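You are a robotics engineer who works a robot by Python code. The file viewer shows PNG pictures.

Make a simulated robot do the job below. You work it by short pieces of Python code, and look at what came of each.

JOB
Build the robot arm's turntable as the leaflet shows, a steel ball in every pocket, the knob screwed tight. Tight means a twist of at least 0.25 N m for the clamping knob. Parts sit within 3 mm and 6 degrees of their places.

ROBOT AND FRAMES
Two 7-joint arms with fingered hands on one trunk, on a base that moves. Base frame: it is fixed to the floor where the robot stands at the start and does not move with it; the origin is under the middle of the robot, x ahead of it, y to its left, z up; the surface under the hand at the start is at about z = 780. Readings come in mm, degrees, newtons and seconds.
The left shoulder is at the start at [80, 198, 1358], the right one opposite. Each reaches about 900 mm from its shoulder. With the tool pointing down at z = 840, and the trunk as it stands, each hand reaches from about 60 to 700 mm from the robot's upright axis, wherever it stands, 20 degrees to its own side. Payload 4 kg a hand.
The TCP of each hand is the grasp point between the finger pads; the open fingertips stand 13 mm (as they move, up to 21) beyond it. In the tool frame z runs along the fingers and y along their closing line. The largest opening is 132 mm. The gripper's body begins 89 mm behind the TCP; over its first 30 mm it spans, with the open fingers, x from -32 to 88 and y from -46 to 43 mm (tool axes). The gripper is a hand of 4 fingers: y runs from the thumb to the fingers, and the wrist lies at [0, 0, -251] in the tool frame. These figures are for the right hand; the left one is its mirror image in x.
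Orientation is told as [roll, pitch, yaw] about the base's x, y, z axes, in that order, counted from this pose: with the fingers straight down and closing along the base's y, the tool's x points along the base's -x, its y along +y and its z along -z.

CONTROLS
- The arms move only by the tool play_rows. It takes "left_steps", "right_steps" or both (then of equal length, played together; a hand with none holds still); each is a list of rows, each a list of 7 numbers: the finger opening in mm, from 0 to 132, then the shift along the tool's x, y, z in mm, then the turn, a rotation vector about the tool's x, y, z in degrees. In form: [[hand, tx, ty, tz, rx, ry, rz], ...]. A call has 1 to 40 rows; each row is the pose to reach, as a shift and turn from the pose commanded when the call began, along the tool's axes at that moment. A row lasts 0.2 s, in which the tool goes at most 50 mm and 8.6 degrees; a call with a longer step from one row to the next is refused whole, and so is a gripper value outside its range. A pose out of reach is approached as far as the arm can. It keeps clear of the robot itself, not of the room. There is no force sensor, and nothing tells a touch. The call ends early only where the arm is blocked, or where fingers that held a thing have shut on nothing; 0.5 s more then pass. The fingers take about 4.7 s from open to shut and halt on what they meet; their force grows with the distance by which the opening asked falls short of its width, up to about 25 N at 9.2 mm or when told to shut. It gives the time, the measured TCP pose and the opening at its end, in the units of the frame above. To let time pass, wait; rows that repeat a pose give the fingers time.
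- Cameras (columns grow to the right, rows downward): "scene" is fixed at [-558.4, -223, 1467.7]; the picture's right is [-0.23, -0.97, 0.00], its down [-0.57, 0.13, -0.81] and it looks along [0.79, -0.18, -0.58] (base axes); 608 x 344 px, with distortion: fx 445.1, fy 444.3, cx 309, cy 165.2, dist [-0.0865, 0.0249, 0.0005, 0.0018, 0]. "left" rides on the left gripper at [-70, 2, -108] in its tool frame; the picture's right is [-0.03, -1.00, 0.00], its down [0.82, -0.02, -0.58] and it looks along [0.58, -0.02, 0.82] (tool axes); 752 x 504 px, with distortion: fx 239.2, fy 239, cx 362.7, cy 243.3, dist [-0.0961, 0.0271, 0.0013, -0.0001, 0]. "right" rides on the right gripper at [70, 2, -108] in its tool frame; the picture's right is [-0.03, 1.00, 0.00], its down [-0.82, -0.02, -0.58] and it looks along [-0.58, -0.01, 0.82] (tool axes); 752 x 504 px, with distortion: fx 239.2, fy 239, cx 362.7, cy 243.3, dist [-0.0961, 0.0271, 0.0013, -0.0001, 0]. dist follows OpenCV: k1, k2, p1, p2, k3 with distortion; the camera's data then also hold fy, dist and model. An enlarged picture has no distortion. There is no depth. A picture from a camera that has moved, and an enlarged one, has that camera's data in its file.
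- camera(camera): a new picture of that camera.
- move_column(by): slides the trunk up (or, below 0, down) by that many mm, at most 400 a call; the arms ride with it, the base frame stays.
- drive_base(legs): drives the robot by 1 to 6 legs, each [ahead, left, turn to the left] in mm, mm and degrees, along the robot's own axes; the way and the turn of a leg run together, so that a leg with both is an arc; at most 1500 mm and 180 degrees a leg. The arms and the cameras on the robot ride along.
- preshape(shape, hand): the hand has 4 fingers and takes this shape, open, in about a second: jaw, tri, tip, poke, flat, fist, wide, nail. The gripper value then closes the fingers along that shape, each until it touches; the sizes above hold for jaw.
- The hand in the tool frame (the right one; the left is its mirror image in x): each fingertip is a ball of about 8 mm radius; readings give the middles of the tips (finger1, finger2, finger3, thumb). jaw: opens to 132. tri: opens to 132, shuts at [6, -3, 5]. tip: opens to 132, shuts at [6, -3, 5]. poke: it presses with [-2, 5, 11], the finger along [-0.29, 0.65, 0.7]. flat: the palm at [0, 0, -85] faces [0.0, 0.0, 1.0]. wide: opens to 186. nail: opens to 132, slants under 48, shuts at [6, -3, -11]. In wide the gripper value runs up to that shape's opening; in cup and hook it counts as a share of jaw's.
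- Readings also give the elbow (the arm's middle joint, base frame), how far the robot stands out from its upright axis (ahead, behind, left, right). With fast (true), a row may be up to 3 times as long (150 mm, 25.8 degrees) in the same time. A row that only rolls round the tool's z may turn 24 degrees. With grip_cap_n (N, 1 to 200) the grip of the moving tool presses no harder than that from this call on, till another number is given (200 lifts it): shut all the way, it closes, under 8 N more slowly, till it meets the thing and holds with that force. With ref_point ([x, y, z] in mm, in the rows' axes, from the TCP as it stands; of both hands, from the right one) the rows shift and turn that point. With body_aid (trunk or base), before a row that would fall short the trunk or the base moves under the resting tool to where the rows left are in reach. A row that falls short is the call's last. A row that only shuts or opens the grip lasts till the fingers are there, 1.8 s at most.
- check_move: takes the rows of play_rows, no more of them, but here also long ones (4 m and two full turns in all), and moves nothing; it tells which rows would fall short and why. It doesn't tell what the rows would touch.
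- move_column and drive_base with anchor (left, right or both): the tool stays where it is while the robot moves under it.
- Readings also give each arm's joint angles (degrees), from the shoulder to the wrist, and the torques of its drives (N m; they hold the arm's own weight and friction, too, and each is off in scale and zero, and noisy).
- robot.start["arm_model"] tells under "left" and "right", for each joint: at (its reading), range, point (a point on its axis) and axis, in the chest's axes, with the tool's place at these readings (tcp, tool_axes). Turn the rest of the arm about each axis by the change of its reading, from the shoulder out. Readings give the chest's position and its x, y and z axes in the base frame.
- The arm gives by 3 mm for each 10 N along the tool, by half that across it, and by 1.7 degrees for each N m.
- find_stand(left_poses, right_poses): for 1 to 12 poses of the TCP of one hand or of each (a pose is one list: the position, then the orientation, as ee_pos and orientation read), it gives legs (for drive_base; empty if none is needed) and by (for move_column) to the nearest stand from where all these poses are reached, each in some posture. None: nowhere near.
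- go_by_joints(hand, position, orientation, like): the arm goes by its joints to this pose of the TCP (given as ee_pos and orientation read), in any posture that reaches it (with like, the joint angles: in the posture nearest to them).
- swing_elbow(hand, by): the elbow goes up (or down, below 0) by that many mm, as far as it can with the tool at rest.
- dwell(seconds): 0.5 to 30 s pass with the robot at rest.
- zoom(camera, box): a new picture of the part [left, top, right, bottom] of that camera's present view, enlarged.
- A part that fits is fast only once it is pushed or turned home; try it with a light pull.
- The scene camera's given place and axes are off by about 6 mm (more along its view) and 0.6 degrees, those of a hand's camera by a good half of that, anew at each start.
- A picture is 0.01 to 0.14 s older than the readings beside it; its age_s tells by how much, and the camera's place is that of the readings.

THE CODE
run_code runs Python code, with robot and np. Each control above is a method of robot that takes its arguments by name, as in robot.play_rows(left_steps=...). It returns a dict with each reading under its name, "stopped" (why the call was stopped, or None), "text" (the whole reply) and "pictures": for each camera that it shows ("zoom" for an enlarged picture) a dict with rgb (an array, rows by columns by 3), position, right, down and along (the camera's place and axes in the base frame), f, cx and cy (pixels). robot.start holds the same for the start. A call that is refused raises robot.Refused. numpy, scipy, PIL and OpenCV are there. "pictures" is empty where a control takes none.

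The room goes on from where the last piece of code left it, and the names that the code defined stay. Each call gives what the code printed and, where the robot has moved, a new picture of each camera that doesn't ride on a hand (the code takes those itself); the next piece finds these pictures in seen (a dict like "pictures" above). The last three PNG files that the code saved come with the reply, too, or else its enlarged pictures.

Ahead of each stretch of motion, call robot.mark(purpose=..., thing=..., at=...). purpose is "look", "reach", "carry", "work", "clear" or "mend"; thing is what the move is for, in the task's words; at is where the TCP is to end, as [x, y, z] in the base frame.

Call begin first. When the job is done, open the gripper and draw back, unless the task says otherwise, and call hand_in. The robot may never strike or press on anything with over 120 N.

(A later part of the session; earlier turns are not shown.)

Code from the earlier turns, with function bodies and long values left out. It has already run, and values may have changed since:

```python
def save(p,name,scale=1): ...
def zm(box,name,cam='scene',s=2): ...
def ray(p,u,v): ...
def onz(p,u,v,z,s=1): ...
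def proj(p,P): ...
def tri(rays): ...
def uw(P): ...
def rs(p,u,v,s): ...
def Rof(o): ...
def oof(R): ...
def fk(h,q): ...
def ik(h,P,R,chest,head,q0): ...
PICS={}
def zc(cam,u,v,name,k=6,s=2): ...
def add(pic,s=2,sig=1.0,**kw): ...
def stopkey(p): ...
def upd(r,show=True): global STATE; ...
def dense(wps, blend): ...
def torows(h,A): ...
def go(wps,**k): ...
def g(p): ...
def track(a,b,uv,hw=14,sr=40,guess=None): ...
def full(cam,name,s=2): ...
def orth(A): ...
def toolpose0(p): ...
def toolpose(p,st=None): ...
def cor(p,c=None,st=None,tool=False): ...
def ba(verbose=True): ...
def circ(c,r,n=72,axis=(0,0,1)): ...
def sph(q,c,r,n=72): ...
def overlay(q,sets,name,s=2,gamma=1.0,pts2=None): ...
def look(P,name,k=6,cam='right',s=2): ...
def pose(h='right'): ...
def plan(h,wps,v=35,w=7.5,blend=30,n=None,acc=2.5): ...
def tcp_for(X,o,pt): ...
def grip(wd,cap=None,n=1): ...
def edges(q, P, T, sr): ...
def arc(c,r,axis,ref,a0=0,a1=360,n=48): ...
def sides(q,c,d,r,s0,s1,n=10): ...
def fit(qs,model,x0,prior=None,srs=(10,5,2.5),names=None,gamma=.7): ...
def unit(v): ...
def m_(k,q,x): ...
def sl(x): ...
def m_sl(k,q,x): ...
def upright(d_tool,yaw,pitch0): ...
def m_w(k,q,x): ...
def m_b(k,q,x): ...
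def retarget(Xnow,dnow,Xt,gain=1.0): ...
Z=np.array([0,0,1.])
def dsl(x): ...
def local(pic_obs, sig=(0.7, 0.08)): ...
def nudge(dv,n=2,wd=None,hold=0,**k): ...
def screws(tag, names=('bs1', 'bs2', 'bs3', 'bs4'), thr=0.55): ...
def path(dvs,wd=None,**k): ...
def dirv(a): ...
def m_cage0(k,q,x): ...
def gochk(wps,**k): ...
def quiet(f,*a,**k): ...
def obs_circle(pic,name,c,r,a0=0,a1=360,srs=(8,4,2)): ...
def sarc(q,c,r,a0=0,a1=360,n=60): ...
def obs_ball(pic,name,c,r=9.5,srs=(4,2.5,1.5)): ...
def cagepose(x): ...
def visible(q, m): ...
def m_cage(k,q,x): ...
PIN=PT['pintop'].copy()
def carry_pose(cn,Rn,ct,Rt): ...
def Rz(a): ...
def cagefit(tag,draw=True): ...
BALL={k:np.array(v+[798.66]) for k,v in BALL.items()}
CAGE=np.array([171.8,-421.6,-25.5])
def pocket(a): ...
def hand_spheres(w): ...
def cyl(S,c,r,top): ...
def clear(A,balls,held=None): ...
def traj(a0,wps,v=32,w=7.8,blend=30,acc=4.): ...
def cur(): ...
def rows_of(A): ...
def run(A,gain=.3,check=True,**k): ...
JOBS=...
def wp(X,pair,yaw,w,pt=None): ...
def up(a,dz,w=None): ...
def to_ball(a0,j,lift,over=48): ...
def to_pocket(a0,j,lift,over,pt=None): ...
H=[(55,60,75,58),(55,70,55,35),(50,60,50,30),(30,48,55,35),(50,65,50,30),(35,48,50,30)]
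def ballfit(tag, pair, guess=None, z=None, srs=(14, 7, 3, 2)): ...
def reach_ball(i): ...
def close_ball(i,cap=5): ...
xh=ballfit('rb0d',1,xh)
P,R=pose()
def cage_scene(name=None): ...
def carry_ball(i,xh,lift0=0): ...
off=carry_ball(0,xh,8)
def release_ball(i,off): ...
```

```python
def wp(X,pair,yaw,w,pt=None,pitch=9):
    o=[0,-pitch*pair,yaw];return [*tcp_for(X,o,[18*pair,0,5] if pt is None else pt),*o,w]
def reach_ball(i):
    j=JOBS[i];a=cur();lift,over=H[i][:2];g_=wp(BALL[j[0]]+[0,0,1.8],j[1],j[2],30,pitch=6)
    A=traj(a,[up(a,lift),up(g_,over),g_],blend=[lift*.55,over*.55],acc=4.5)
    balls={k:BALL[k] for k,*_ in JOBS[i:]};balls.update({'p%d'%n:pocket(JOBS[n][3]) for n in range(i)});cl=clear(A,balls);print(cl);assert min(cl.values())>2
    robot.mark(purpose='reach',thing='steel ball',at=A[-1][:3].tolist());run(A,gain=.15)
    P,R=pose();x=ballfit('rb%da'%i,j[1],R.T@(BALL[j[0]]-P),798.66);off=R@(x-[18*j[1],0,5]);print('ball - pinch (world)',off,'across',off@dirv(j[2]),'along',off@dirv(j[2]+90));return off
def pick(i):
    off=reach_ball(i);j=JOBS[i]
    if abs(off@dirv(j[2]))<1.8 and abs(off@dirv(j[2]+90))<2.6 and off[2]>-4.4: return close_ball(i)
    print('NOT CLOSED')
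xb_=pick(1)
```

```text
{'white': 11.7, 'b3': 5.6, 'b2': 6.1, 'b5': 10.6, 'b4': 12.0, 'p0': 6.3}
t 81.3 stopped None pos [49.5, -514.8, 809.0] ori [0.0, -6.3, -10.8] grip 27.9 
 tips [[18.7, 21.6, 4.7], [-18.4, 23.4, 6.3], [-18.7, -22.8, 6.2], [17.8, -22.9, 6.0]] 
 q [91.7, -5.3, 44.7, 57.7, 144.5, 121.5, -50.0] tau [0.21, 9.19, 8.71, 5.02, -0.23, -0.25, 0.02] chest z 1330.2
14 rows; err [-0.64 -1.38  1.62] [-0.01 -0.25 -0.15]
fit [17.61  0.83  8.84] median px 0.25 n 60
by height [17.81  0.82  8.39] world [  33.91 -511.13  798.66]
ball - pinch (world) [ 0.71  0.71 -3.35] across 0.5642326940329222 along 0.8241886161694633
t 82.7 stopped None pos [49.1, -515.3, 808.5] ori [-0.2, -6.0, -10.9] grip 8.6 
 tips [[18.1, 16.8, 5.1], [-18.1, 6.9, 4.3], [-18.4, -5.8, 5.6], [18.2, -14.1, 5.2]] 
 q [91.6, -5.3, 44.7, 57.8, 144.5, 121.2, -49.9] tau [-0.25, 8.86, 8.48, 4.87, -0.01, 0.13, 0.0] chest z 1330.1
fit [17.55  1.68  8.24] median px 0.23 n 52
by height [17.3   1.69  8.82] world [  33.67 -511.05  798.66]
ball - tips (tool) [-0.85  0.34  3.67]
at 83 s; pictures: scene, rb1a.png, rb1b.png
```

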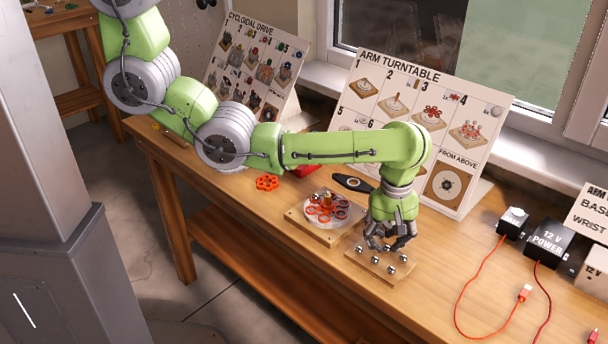

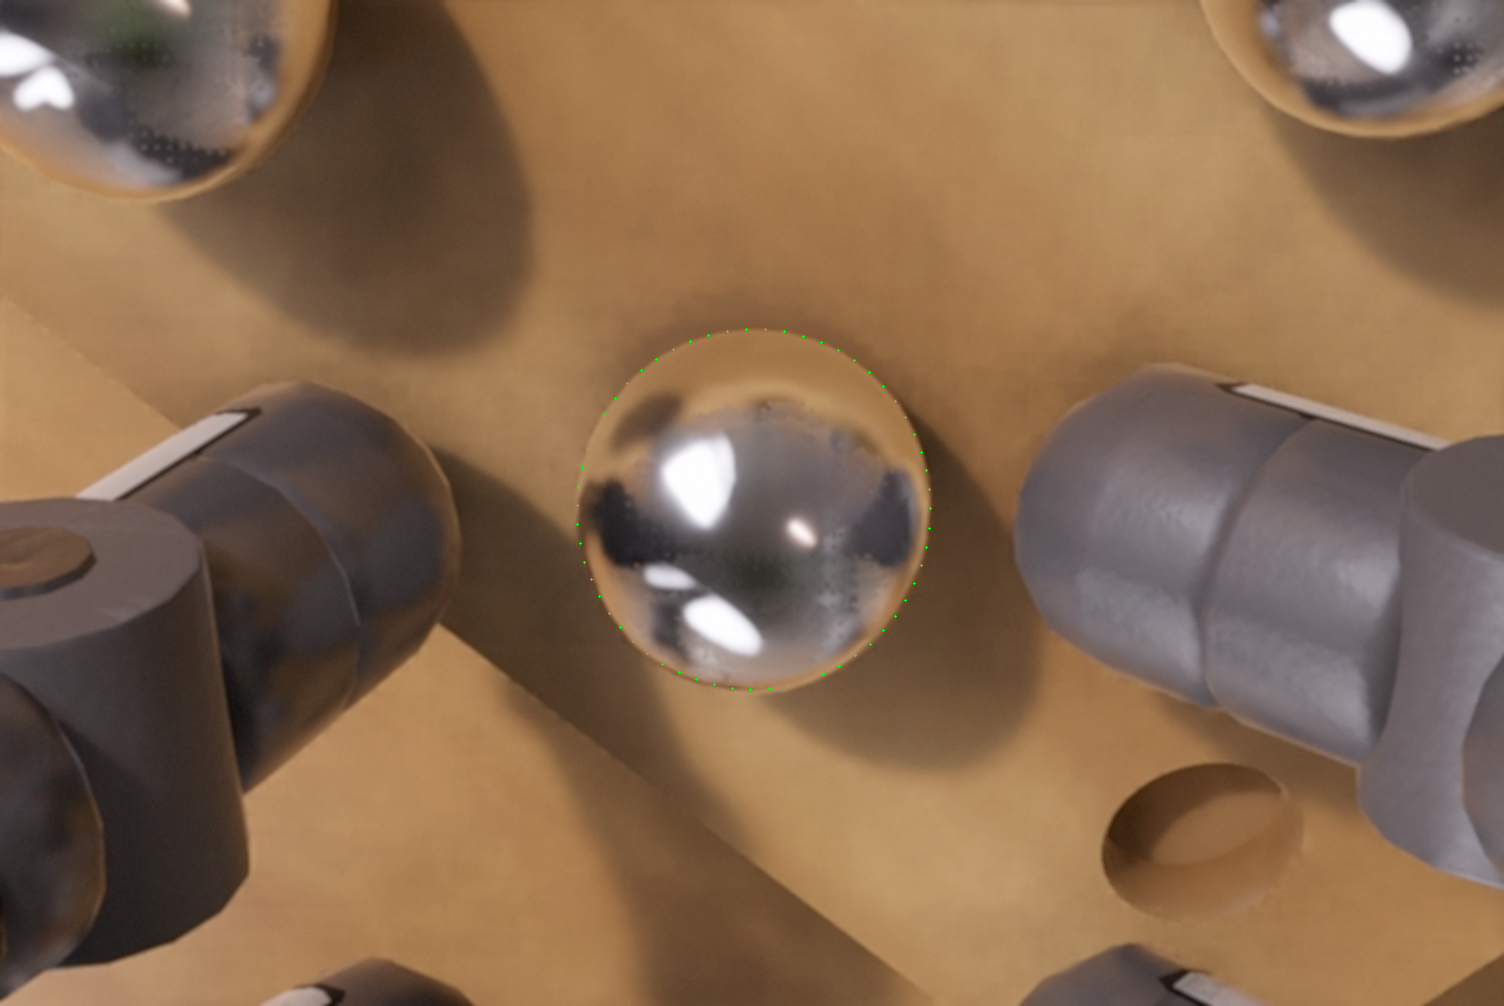

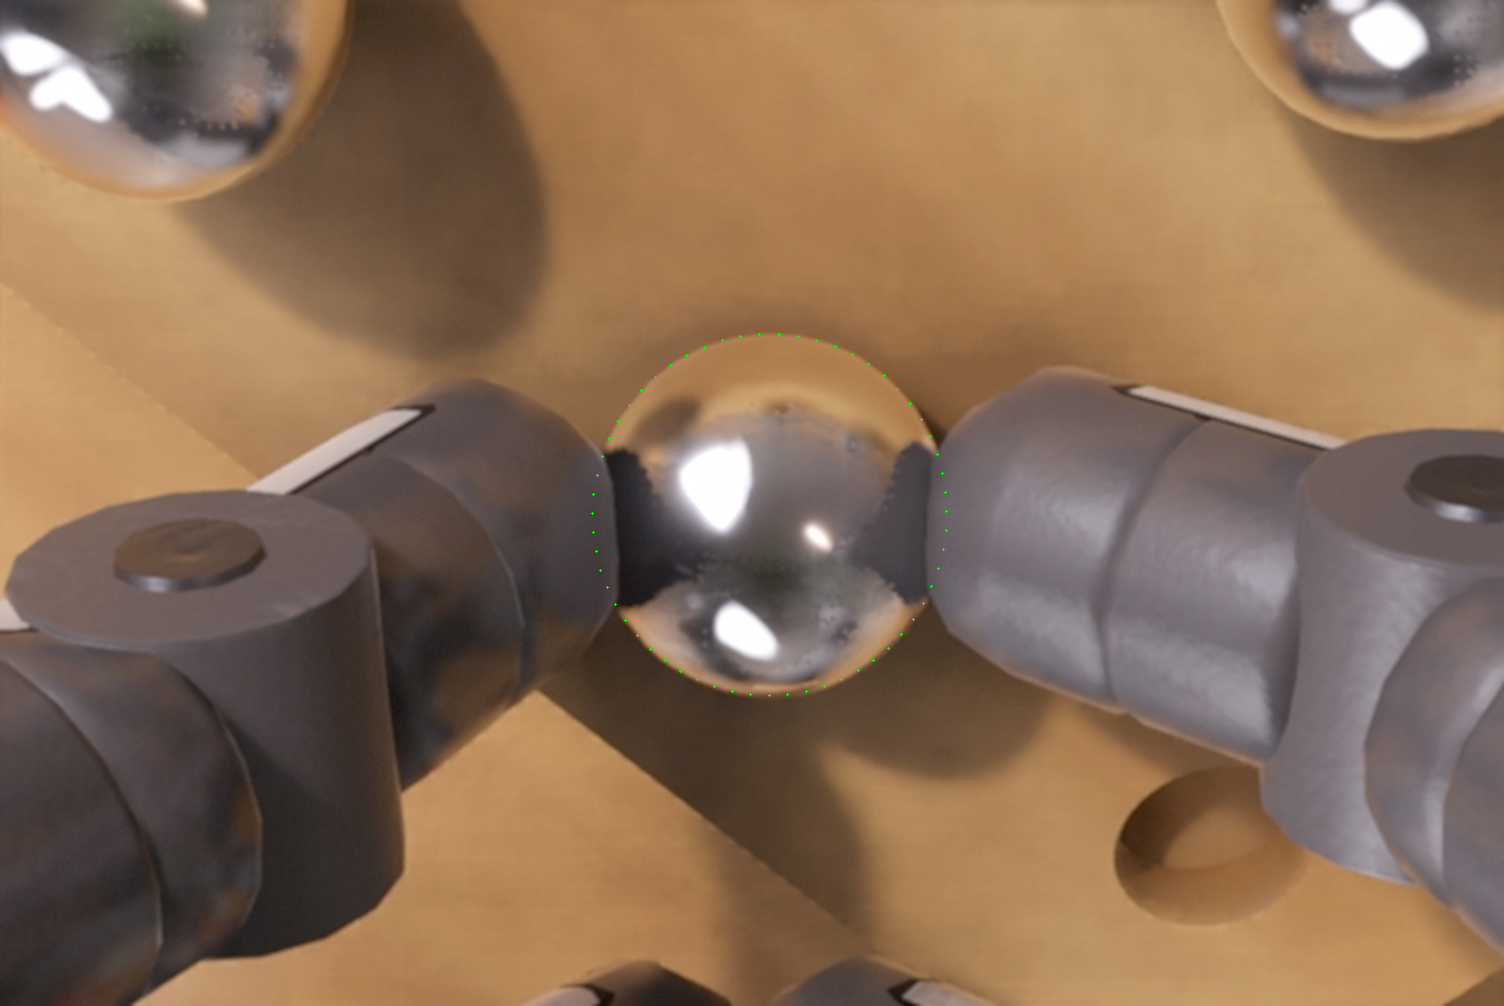

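```python
def carry_ball(i,xh):
    j=JOBS[i];g_=wp(pocket(j[3])+[0,0,3.2],j[1],j[4],0,xh);a=up(cur(),2.5);lift=H[i][2];over=H[i][3]
    A=np.vstack([a,traj(a,[up(a,lift),up(g_,over),g_],blend=[lift*.6,over*.6],v=26,acc=4.5)])
    balls={k:BALL[k] for k,*_ in JOBS[i+1:]};balls.update({'p%d'%n:pocket(JOBS[n][3]) for n in range(i)});cl=clear(A,balls,xh);print(cl);assert min(list(cl.values())+[9])>2
    robot.mark(purpose='carry',thing='steel ball',at=A[-1][:3].tolist());run(A)
    quiet(screws,'rp%d'%i);x=ballfit('rb%de'%i,j[1],xh);P,R=pose();off=P+R@x-pocket(j[3]);print('ball - pocket',off);return off
def place(i,xh):
    cage_scene();off=carry_ball(i,xh+[0,0,.3])
    if np.hypot(*off[:2])<2.3 and off[2]<6: release_ball(i,off)
    else: print('NOT RELEASED')
    look(PIN-[0,0,30],'sb',6,'scene');return off
off=place(1,xb_)
```

```text
fit [ 172.68 -421.5   -25.51] median px 0.01 n 215
{'white': 13.1, 'b2': 12.5, 'b5': 11.9, 'b4': 13.4, 'p0': 5.2}
t 86.2 stopped None pos [220.4, -446.0, 834.3] ori [0.0, -8.9, -23.0] grip 8.6 
 tips [[18.1, 16.8, 5.1], [-17.8, 5.8, 4.1], [-18.0, -6.7, 3.6], [17.6, -13.1, 5.8]] 
 q [69.0, -25.9, 46.1, 85.5, 143.3, 126.9, -17.4] tau [0.2, 5.64, 8.89, 6.76, -0.05, -0.21, -0.01] chest z 1330.1
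16 rows; err [ 0.14 -0.09 -0.19] [-0.01  0.04  0.07]
fit [16.76  1.68  9.96] median px 0.56 n 49
ball - pocket [ 0.36 -0.32  1.75]
t 87.5 stopped None pos [220.2, -446.1, 834.5] ori [-0.1, -9.0, -22.9] grip 26.9 
 tips [[18.3, 22.4, 4.8], [-18.2, 20.7, 5.4], [-18.0, -21.6, 4.4], [18.6, -22.0, 4.8]] 
 q [69.0, -25.9, 46.1, 85.6, 143.2, 126.9, -17.4] tau [-0.18, 6.3, 8.82, 5.93, -0.1, -0.13, -0.03] chest z 1330.1
fit [18.01  1.74 11.77] median px 0.22 n 60
ball - pocket [-0.34 -0.05  0.47]
at 88 s; pictures: scene, rb1e.png, rb1f.png, sb.png
```

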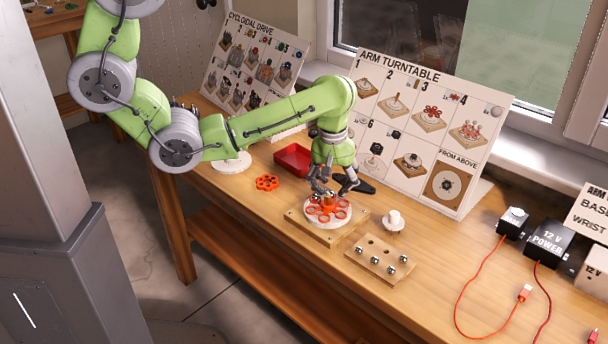

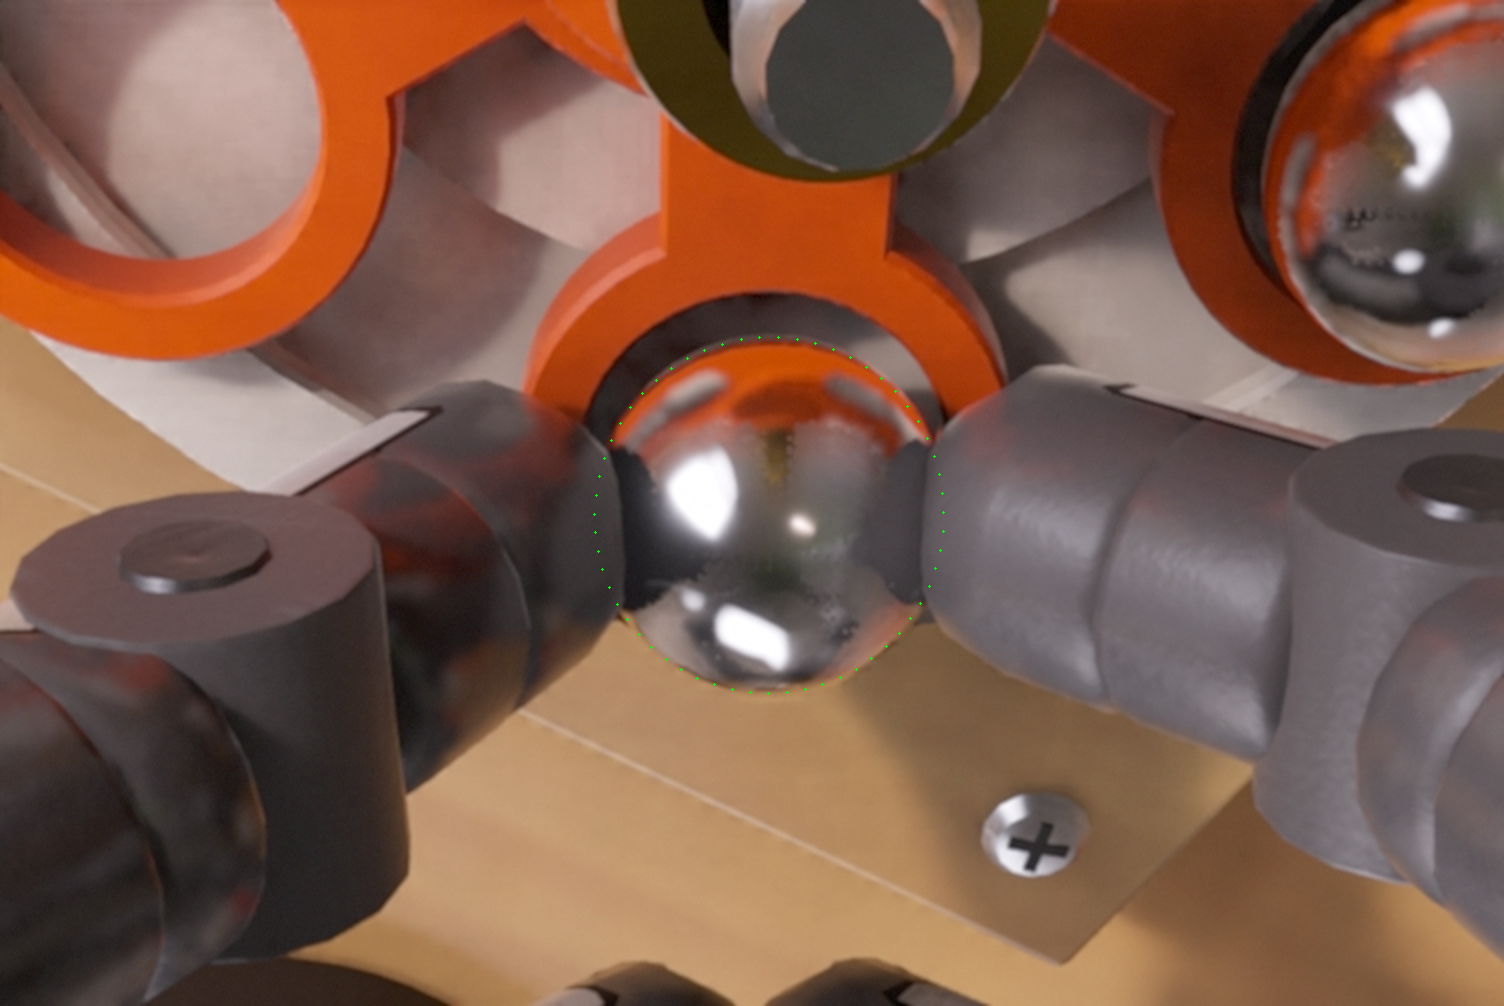

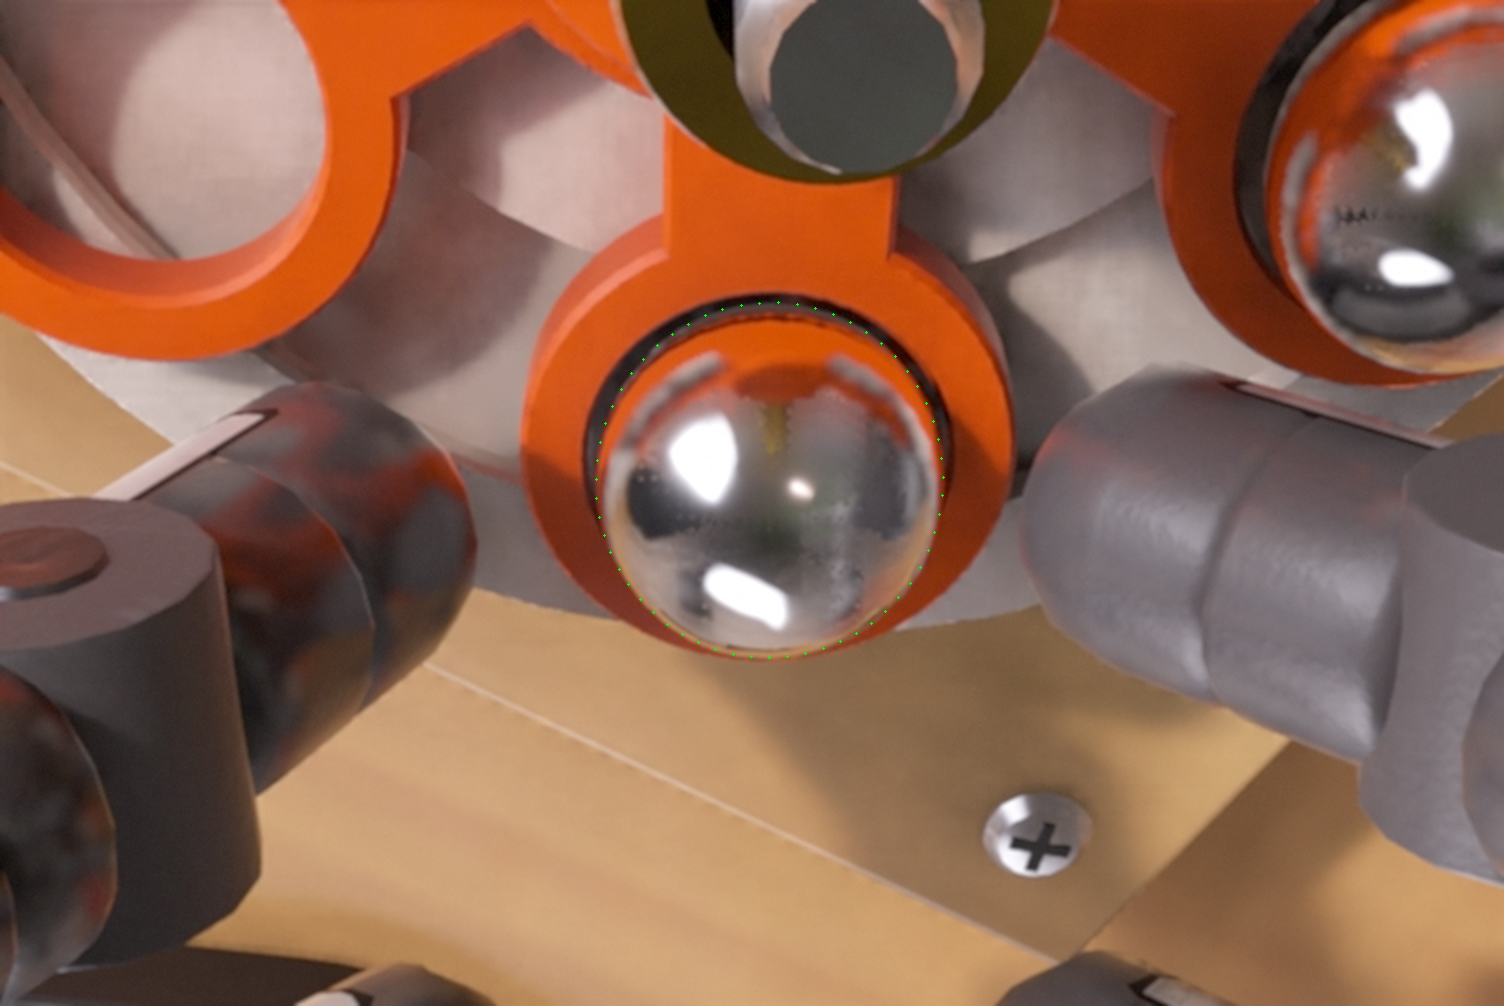

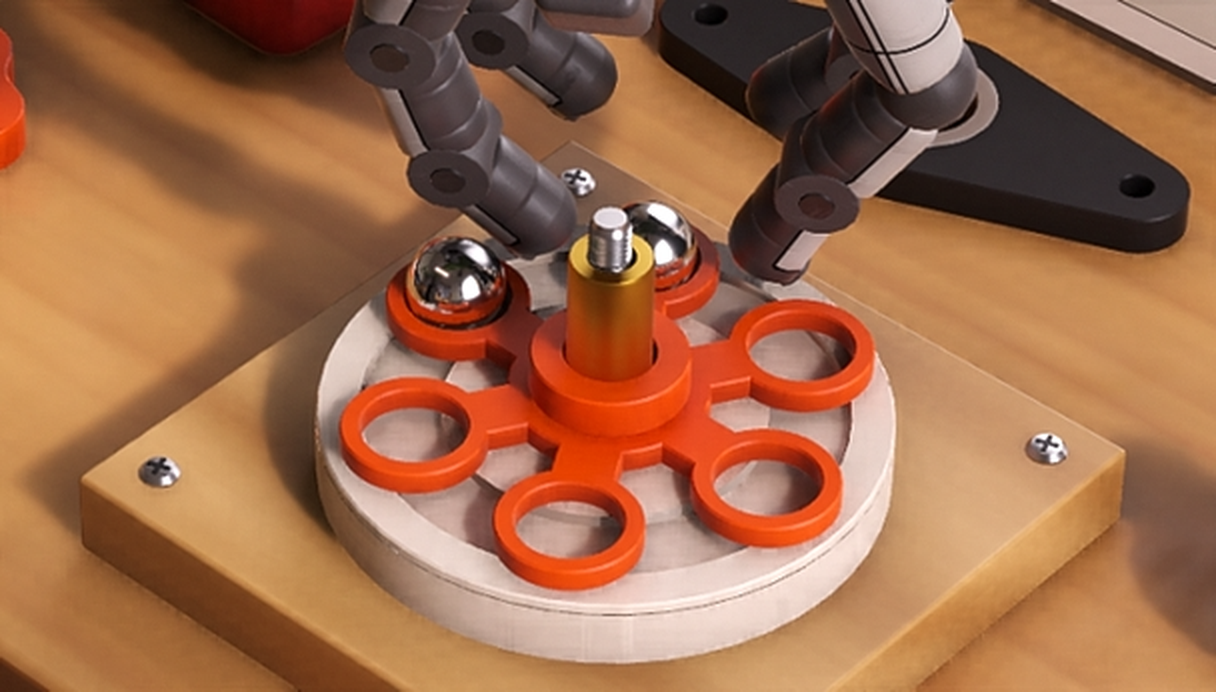

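```python
xb_=pick(2)
```

```text
{'pin': 9.6, 'b6': 5.6, 'b5': 12.0, 'b4': 10.6, 'p0': 6.1, 'p1': 5.4}
t 91.0 stopped None pos [-40.6, -497.3, 808.9] ori [0.0, 5.8, -10.5] grip 28.7 
 tips [[17.8, 22.7, 5.6], [-18.0, 23.3, 5.0], [-18.5, -21.4, 5.3], [17.5, -23.6, 6.4]] 
 q [96.9, -3.1, 43.4, 56.4, 135.3, 117.0, -54.5] tau [-0.06, 8.09, 7.73, 4.25, -0.24, -0.2, -0.13] chest z 1330.6
15 rows; err [-0.38 -1.61  0.94] [-0.04 -0.26  0.18]
fit [-18.73   1.5    8.06] median px 0.19 n 60
by height [-18.52   1.49   7.78] world [ -22.73 -498.64  798.66]
ball - pinch (world) [ 0.51  1.42 -2.81] across 0.23477435448891829 along 1.491337838481181
t 92.5 stopped None pos [-40.4, -497.1, 809.0] ori [0.0, 5.6, -10.3] grip 5.0 
 tips [[18.1, 7.2, 4.4], [-18.4, 17.4, 4.6], [-18.2, -14.8, 4.9], [18.2, -5.7, 4.7]] 
 q [97.0, -3.1, 43.5, 56.4, 135.3, 117.2, -54.7] tau [-0.53, 9.04, 7.52, 4.05, -0.3, -0.34, 0.02] chest z 1330.5
fit [-19.51   1.57   9.54] median px 0.33 n 53
by height [-18.31   1.55   7.93] world [ -22.72 -498.3   798.66]
ball - tips (tool) [-0.01  0.25  3.18]
at 92 s; pictures: scene, rb2a.png, rb2b.png
```

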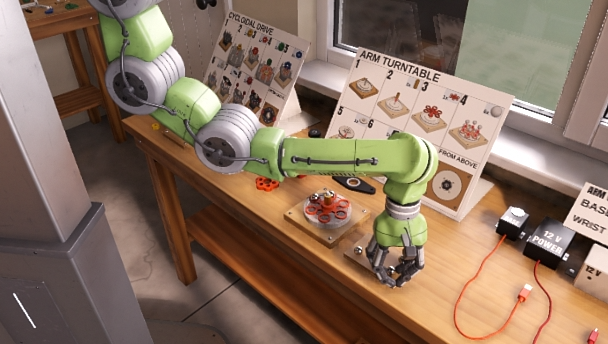

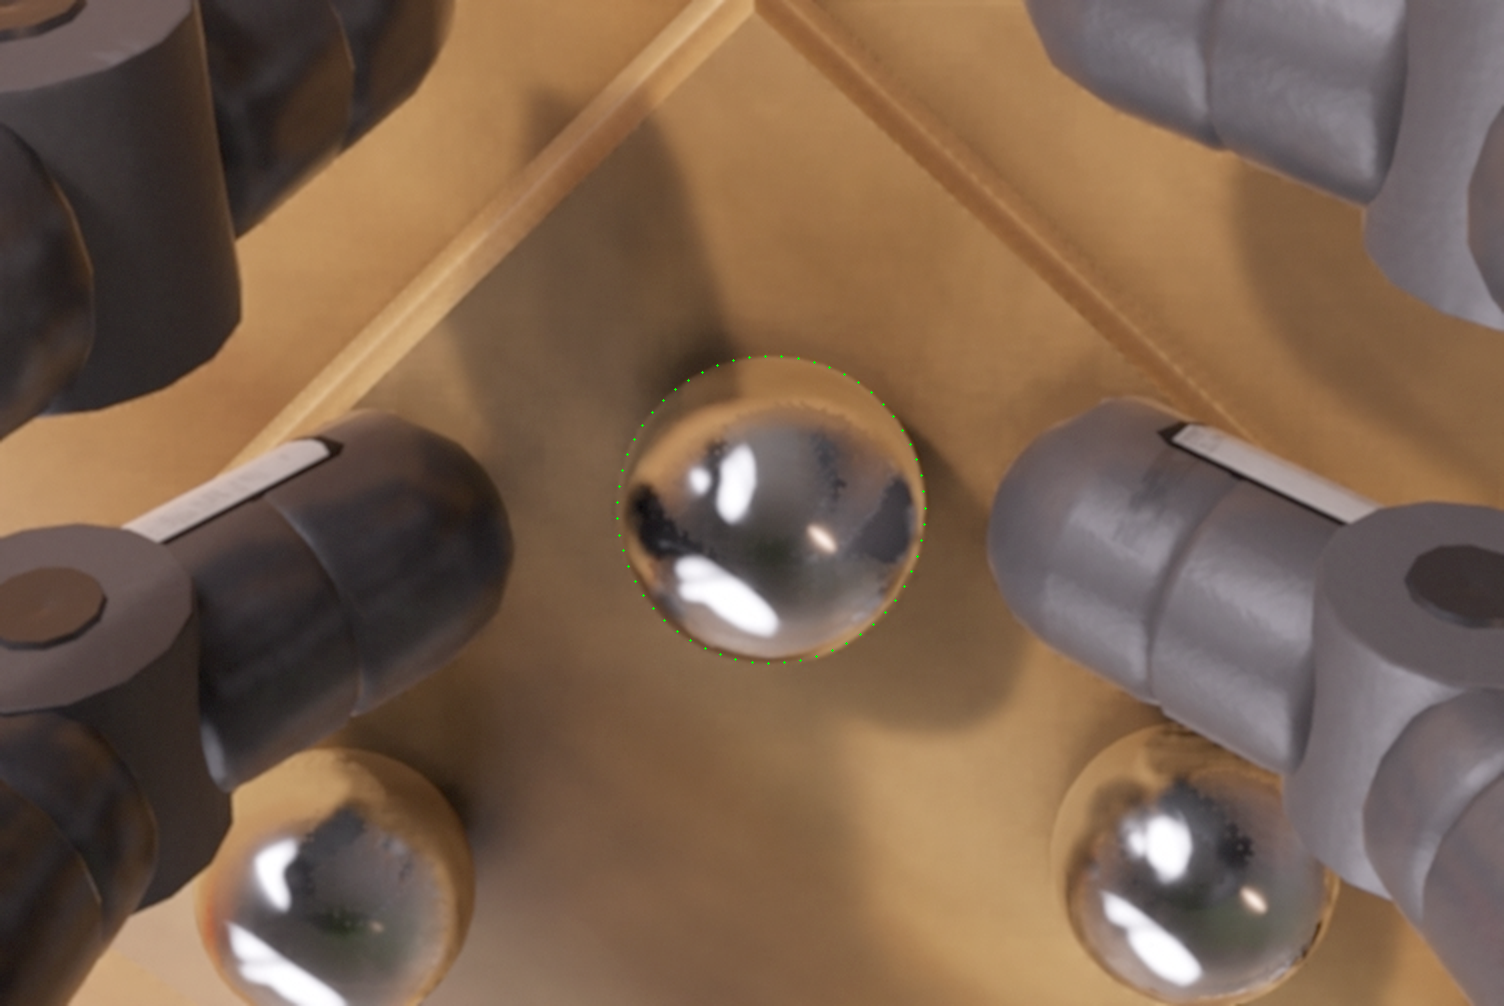

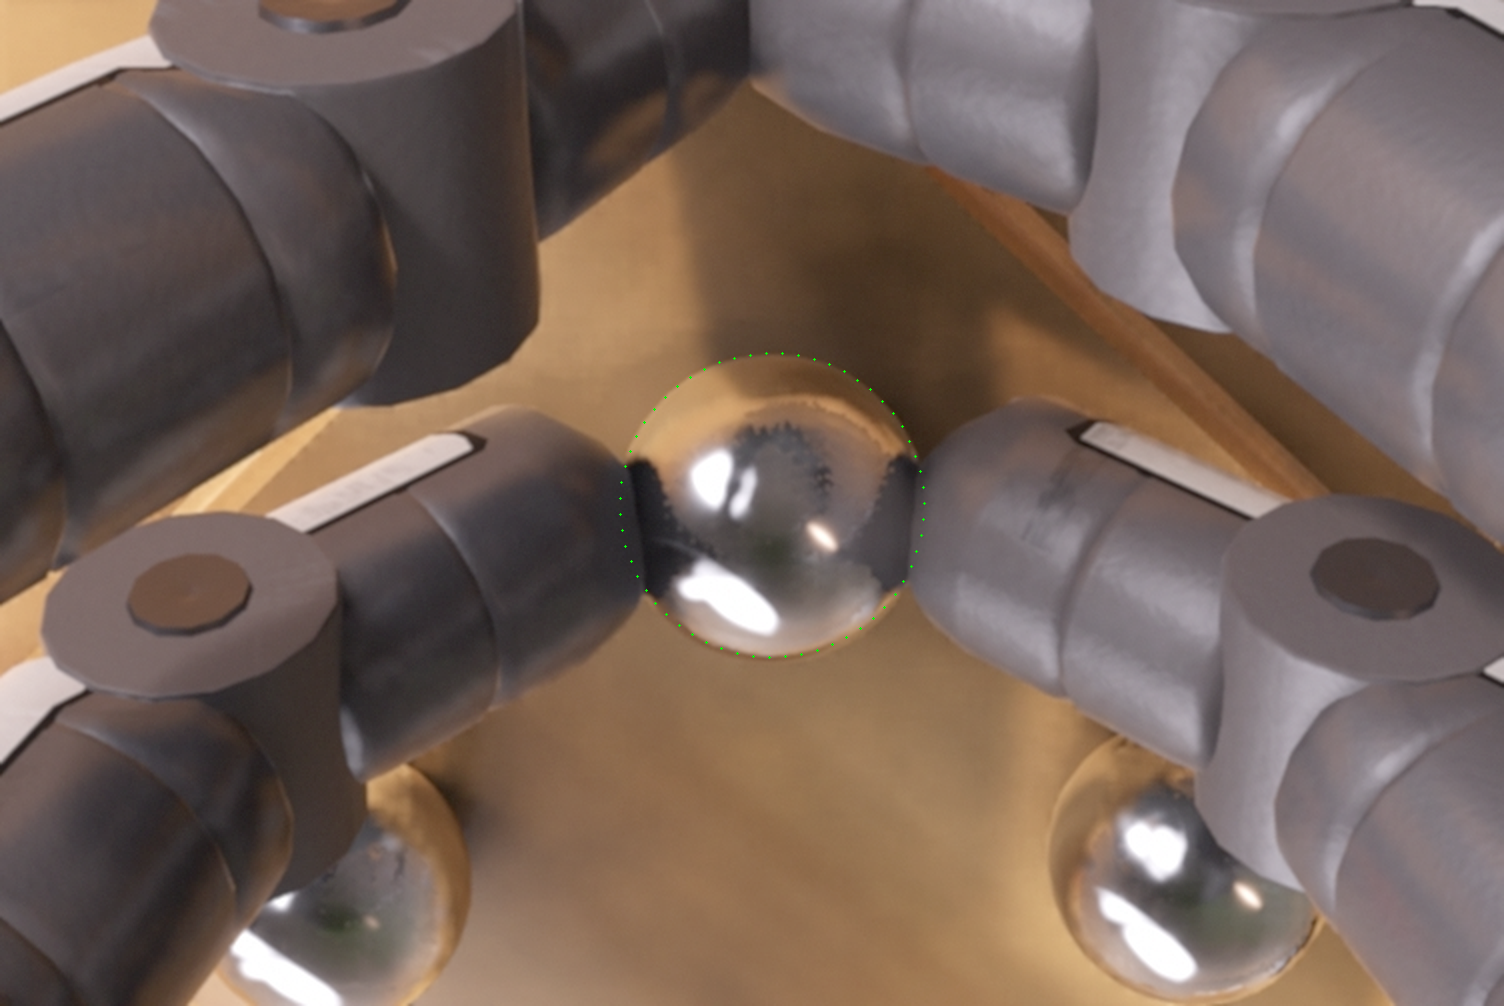

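```python
robot.mark(purpose='carry',thing='steel ball',at=wp(pocket(JOBS[2][3])+[0,0,4],-1,JOBS[2][4],0)[:3])
a=cur();run([up(a,2),up(a,5),up(a,9)])
xh=ballfit('rb2c',-1,xb_);P,R=pose();print(P+R@xh)
```

```text
t 93.5 stopped None pos [-40.8, -493.6, 816.4] ori [0.1, 5.8, -10.4] grip 4.1 
 tips [[18.1, 7.2, 4.4], [-18.3, 16.4, 5.0], [-17.3, -15.1, 6.4], [17.9, -6.2, 5.3]] 
 q [97.1, -4.3, 45.1, 57.1, 134.0, 119.1, -56.0] tau [-0.26, 11.63, 10.44, 5.85, -0.42, -0.17, -0.09] chest z 1330.3
3 rows; err [-0.78  1.74  0.35] [ 0.11 -0.2   0.16]
fit [-19.44   1.14  10.36] median px 0.24 n 53
[ -22.61 -495.96  804.54]
at 94 s; pictures: scene, rb2c.png
```

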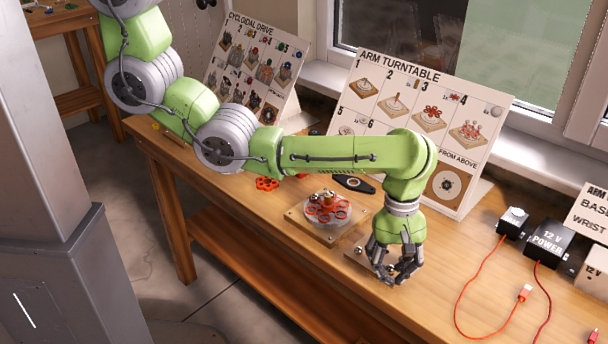

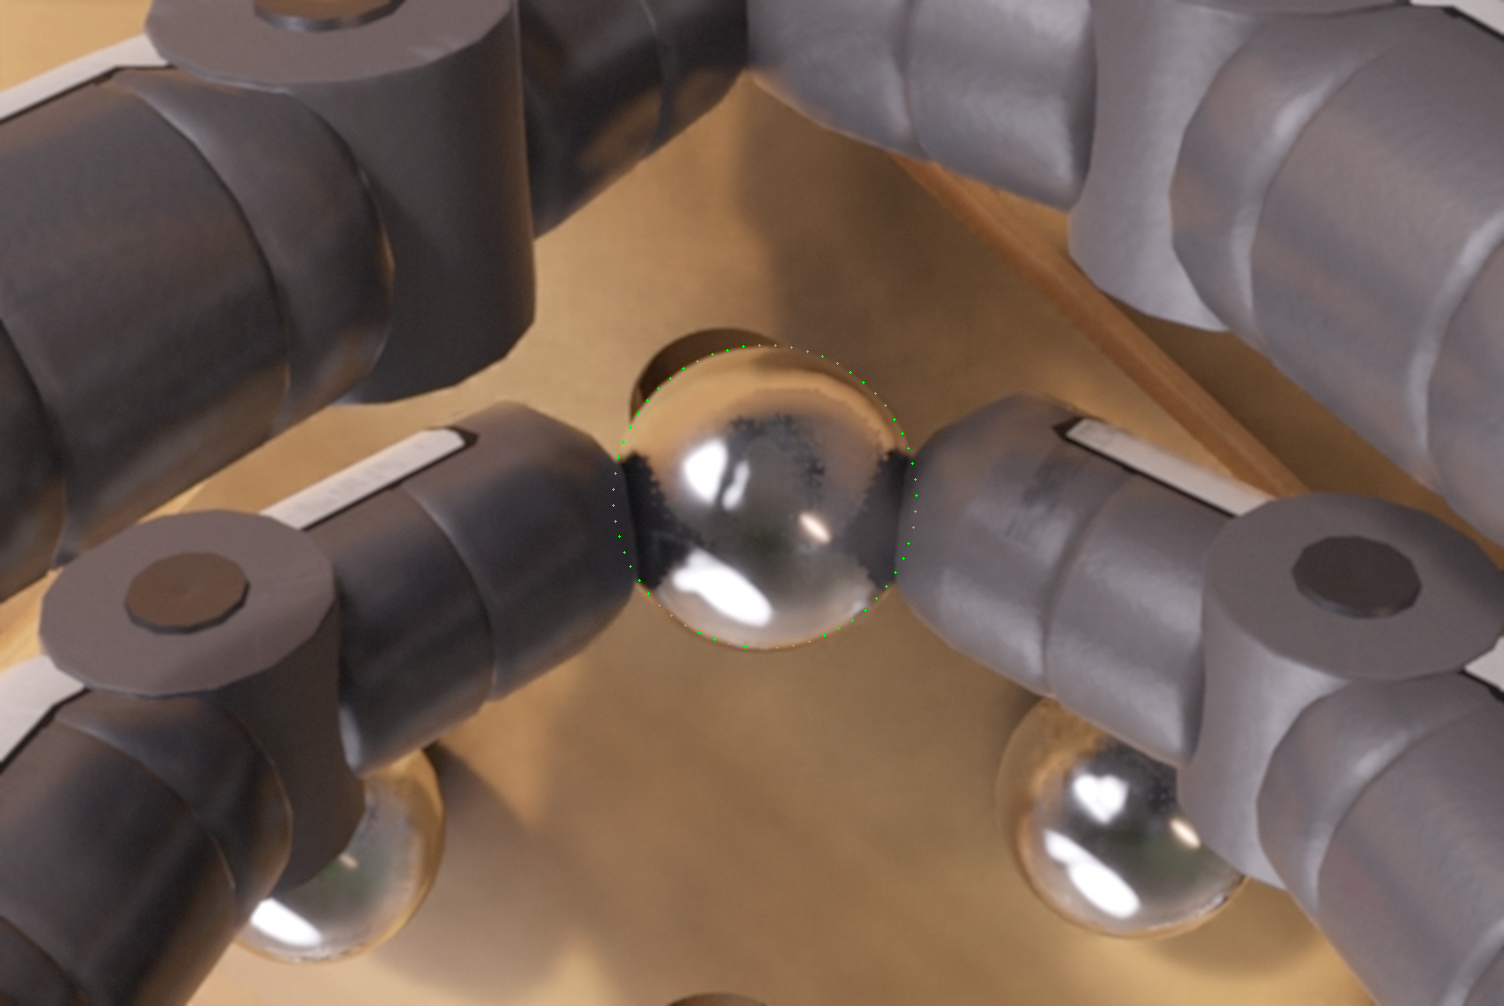

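```python
H[2]=(50,60,42,30)
off=place(2,np.array([-18.4,1.15,8.7]))
```

```text
fit [ 172.68 -421.47  -25.57] median px 0.01 n 212
{'hub': 12.7}
t 96.8 stopped None pos [122.3, -397.6, 833.7] ori [0.2, 9.2, -24.9] grip 4.1 
 tips [[18.1, 7.2, 4.4], [-18.3, 16.4, 5.0], [-17.3, -15.1, 6.4], [17.9, -6.2, 5.3]] 
 q [73.9, -32.6, 53.4, 82.8, 120.0, 136.5, -30.9] tau [-0.31, 5.08, 8.58, 6.01, -0.32, -0.29, -0.03] chest z 1330.4
14 rows; err [-0.11  0.58 -0.74] [0.23 0.01 0.11]
fit [-18.18   1.09   8.1 ] median px 0.15 n 53
ball - pocket [-0.9   0.89  3.11]
t 97.7 stopped None pos [122.3, -397.5, 833.7] ori [0.2, 9.1, -24.9] grip 26.5 
 tips [[18.2, 21.0, 6.1], [-16.6, 20.8, 5.3], [-17.6, -22.2, 6.6], [18.1, -21.0, 5.0]] 
 q [73.9, -32.6, 53.4, 82.8, 120.0, 136.5, -30.9] tau [0.0, 5.27, 8.59, 6.02, -0.38, -0.25, -0.03] chest z 1330.4
fit [-18.68   0.52  10.84] median px 0.31 n 60
ball - pocket [-0.39  0.21  0.6 ]
at 98 s; pictures: scene, rb2e.png, rb2f.png, sb.png
```

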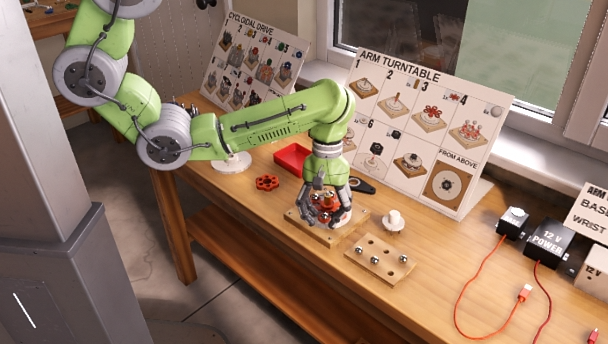

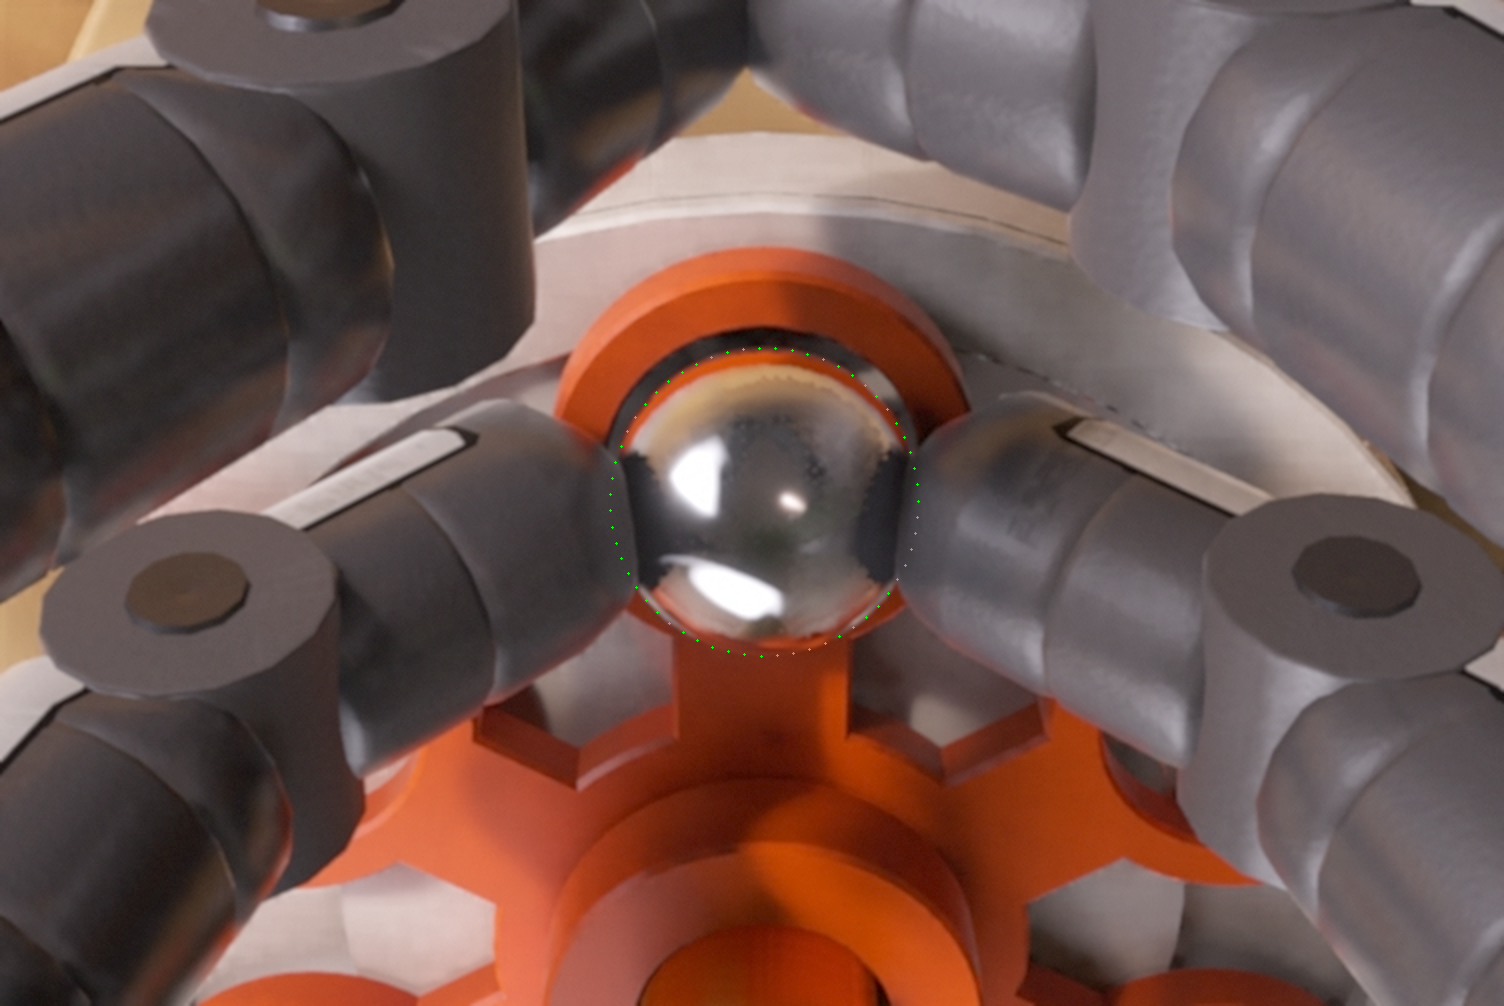

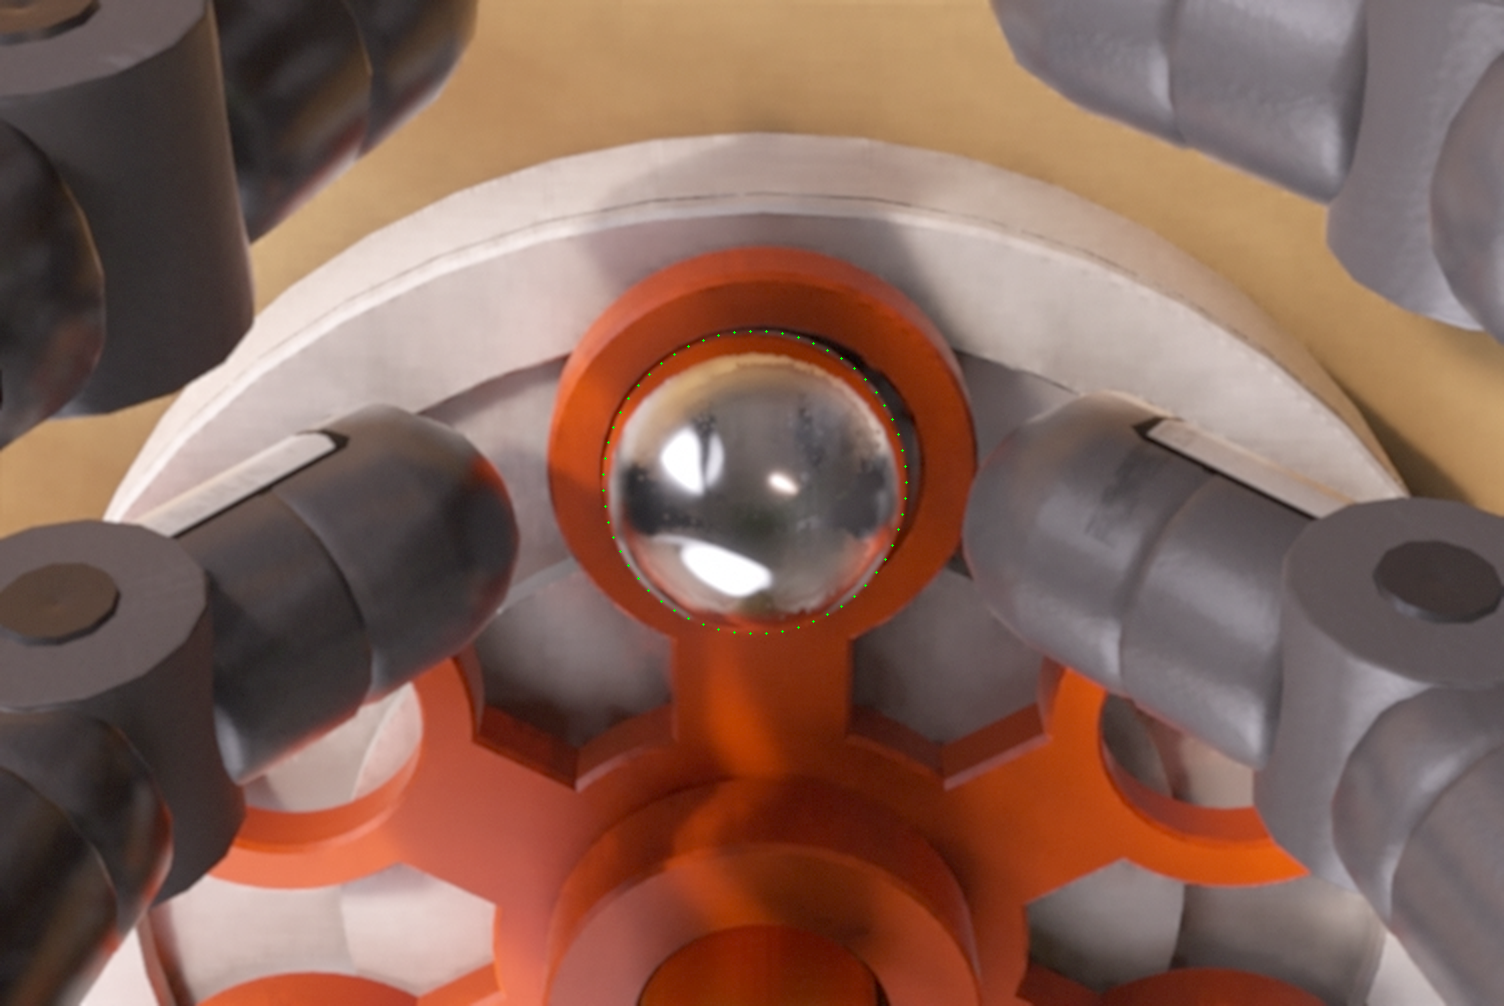

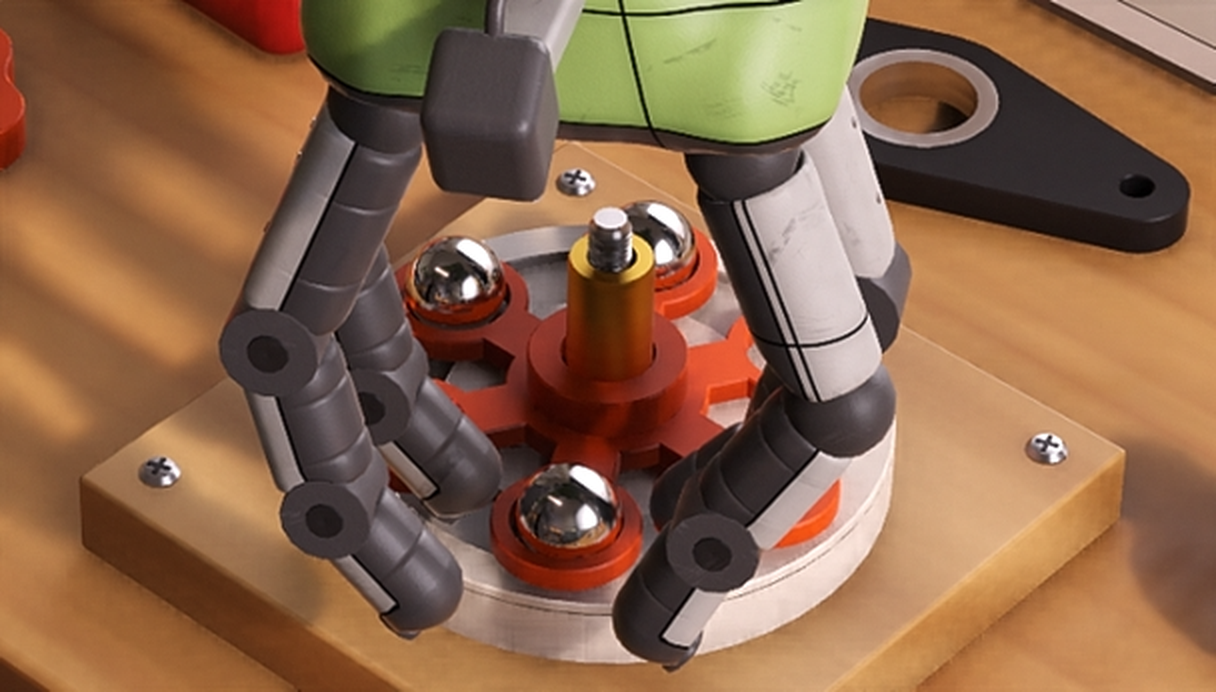

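```python
xb_=pick(3)
```

```text
{'b2': 5.6, 'b4': 10.4, 'p2': 6.0}
t 101.1 stopped None pos [46.1, -436.4, 808.2] ori [-0.1, 5.7, -100.7] grip 29.4 
 tips [[17.9, 21.7, 5.3], [-17.1, 23.3, 5.0], [-17.4, -23.0, 5.5], [18.1, -23.4, 4.7]] 
 q [91.5, -8.7, 30.7, 81.5, 124.7, 140.4, 26.6] tau [-0.67, 6.54, 6.86, 4.63, -0.02, -0.07, -0.04] chest z 1329.8
15 rows; err [ 0.55 -1.09  1.31] [-0.3   0.15 -0.16]
fit [-18.27  -0.18   9.21] median px 0.25 n 59
by height [-17.57  -0.19   8.26] world [  43.23 -453.74  798.66]
ball - pinch (world) [-0.05  0.77 -3.21] across -0.7505451916891842 along -0.18878828040063333
t 102.9 stopped None pos [45.8, -436.6, 807.7] ori [-0.3, 5.6, -100.9] grip 3.9 
 tips [[17.7, 7.2, 4.4], [-18.5, 14.6, 4.3], [-18.0, -15.7, 4.6], [18.2, -4.4, 5.1]] 
 q [91.4, -8.8, 30.7, 81.7, 124.7, 140.3, 26.7] tau [-0.74, 7.42, 7.67, 5.02, 0.01, 0.25, -0.13] chest z 1328.6
fit [-17.81  -0.15   8.37] median px 0.19 n 56
by height [-17.18  -0.16   7.52] world [  42.76 -453.26  798.66]
ball - tips (tool) [1.07 0.39 3.07]
at 103 s; pictures: scene, rb3a.png, rb3b.png
```

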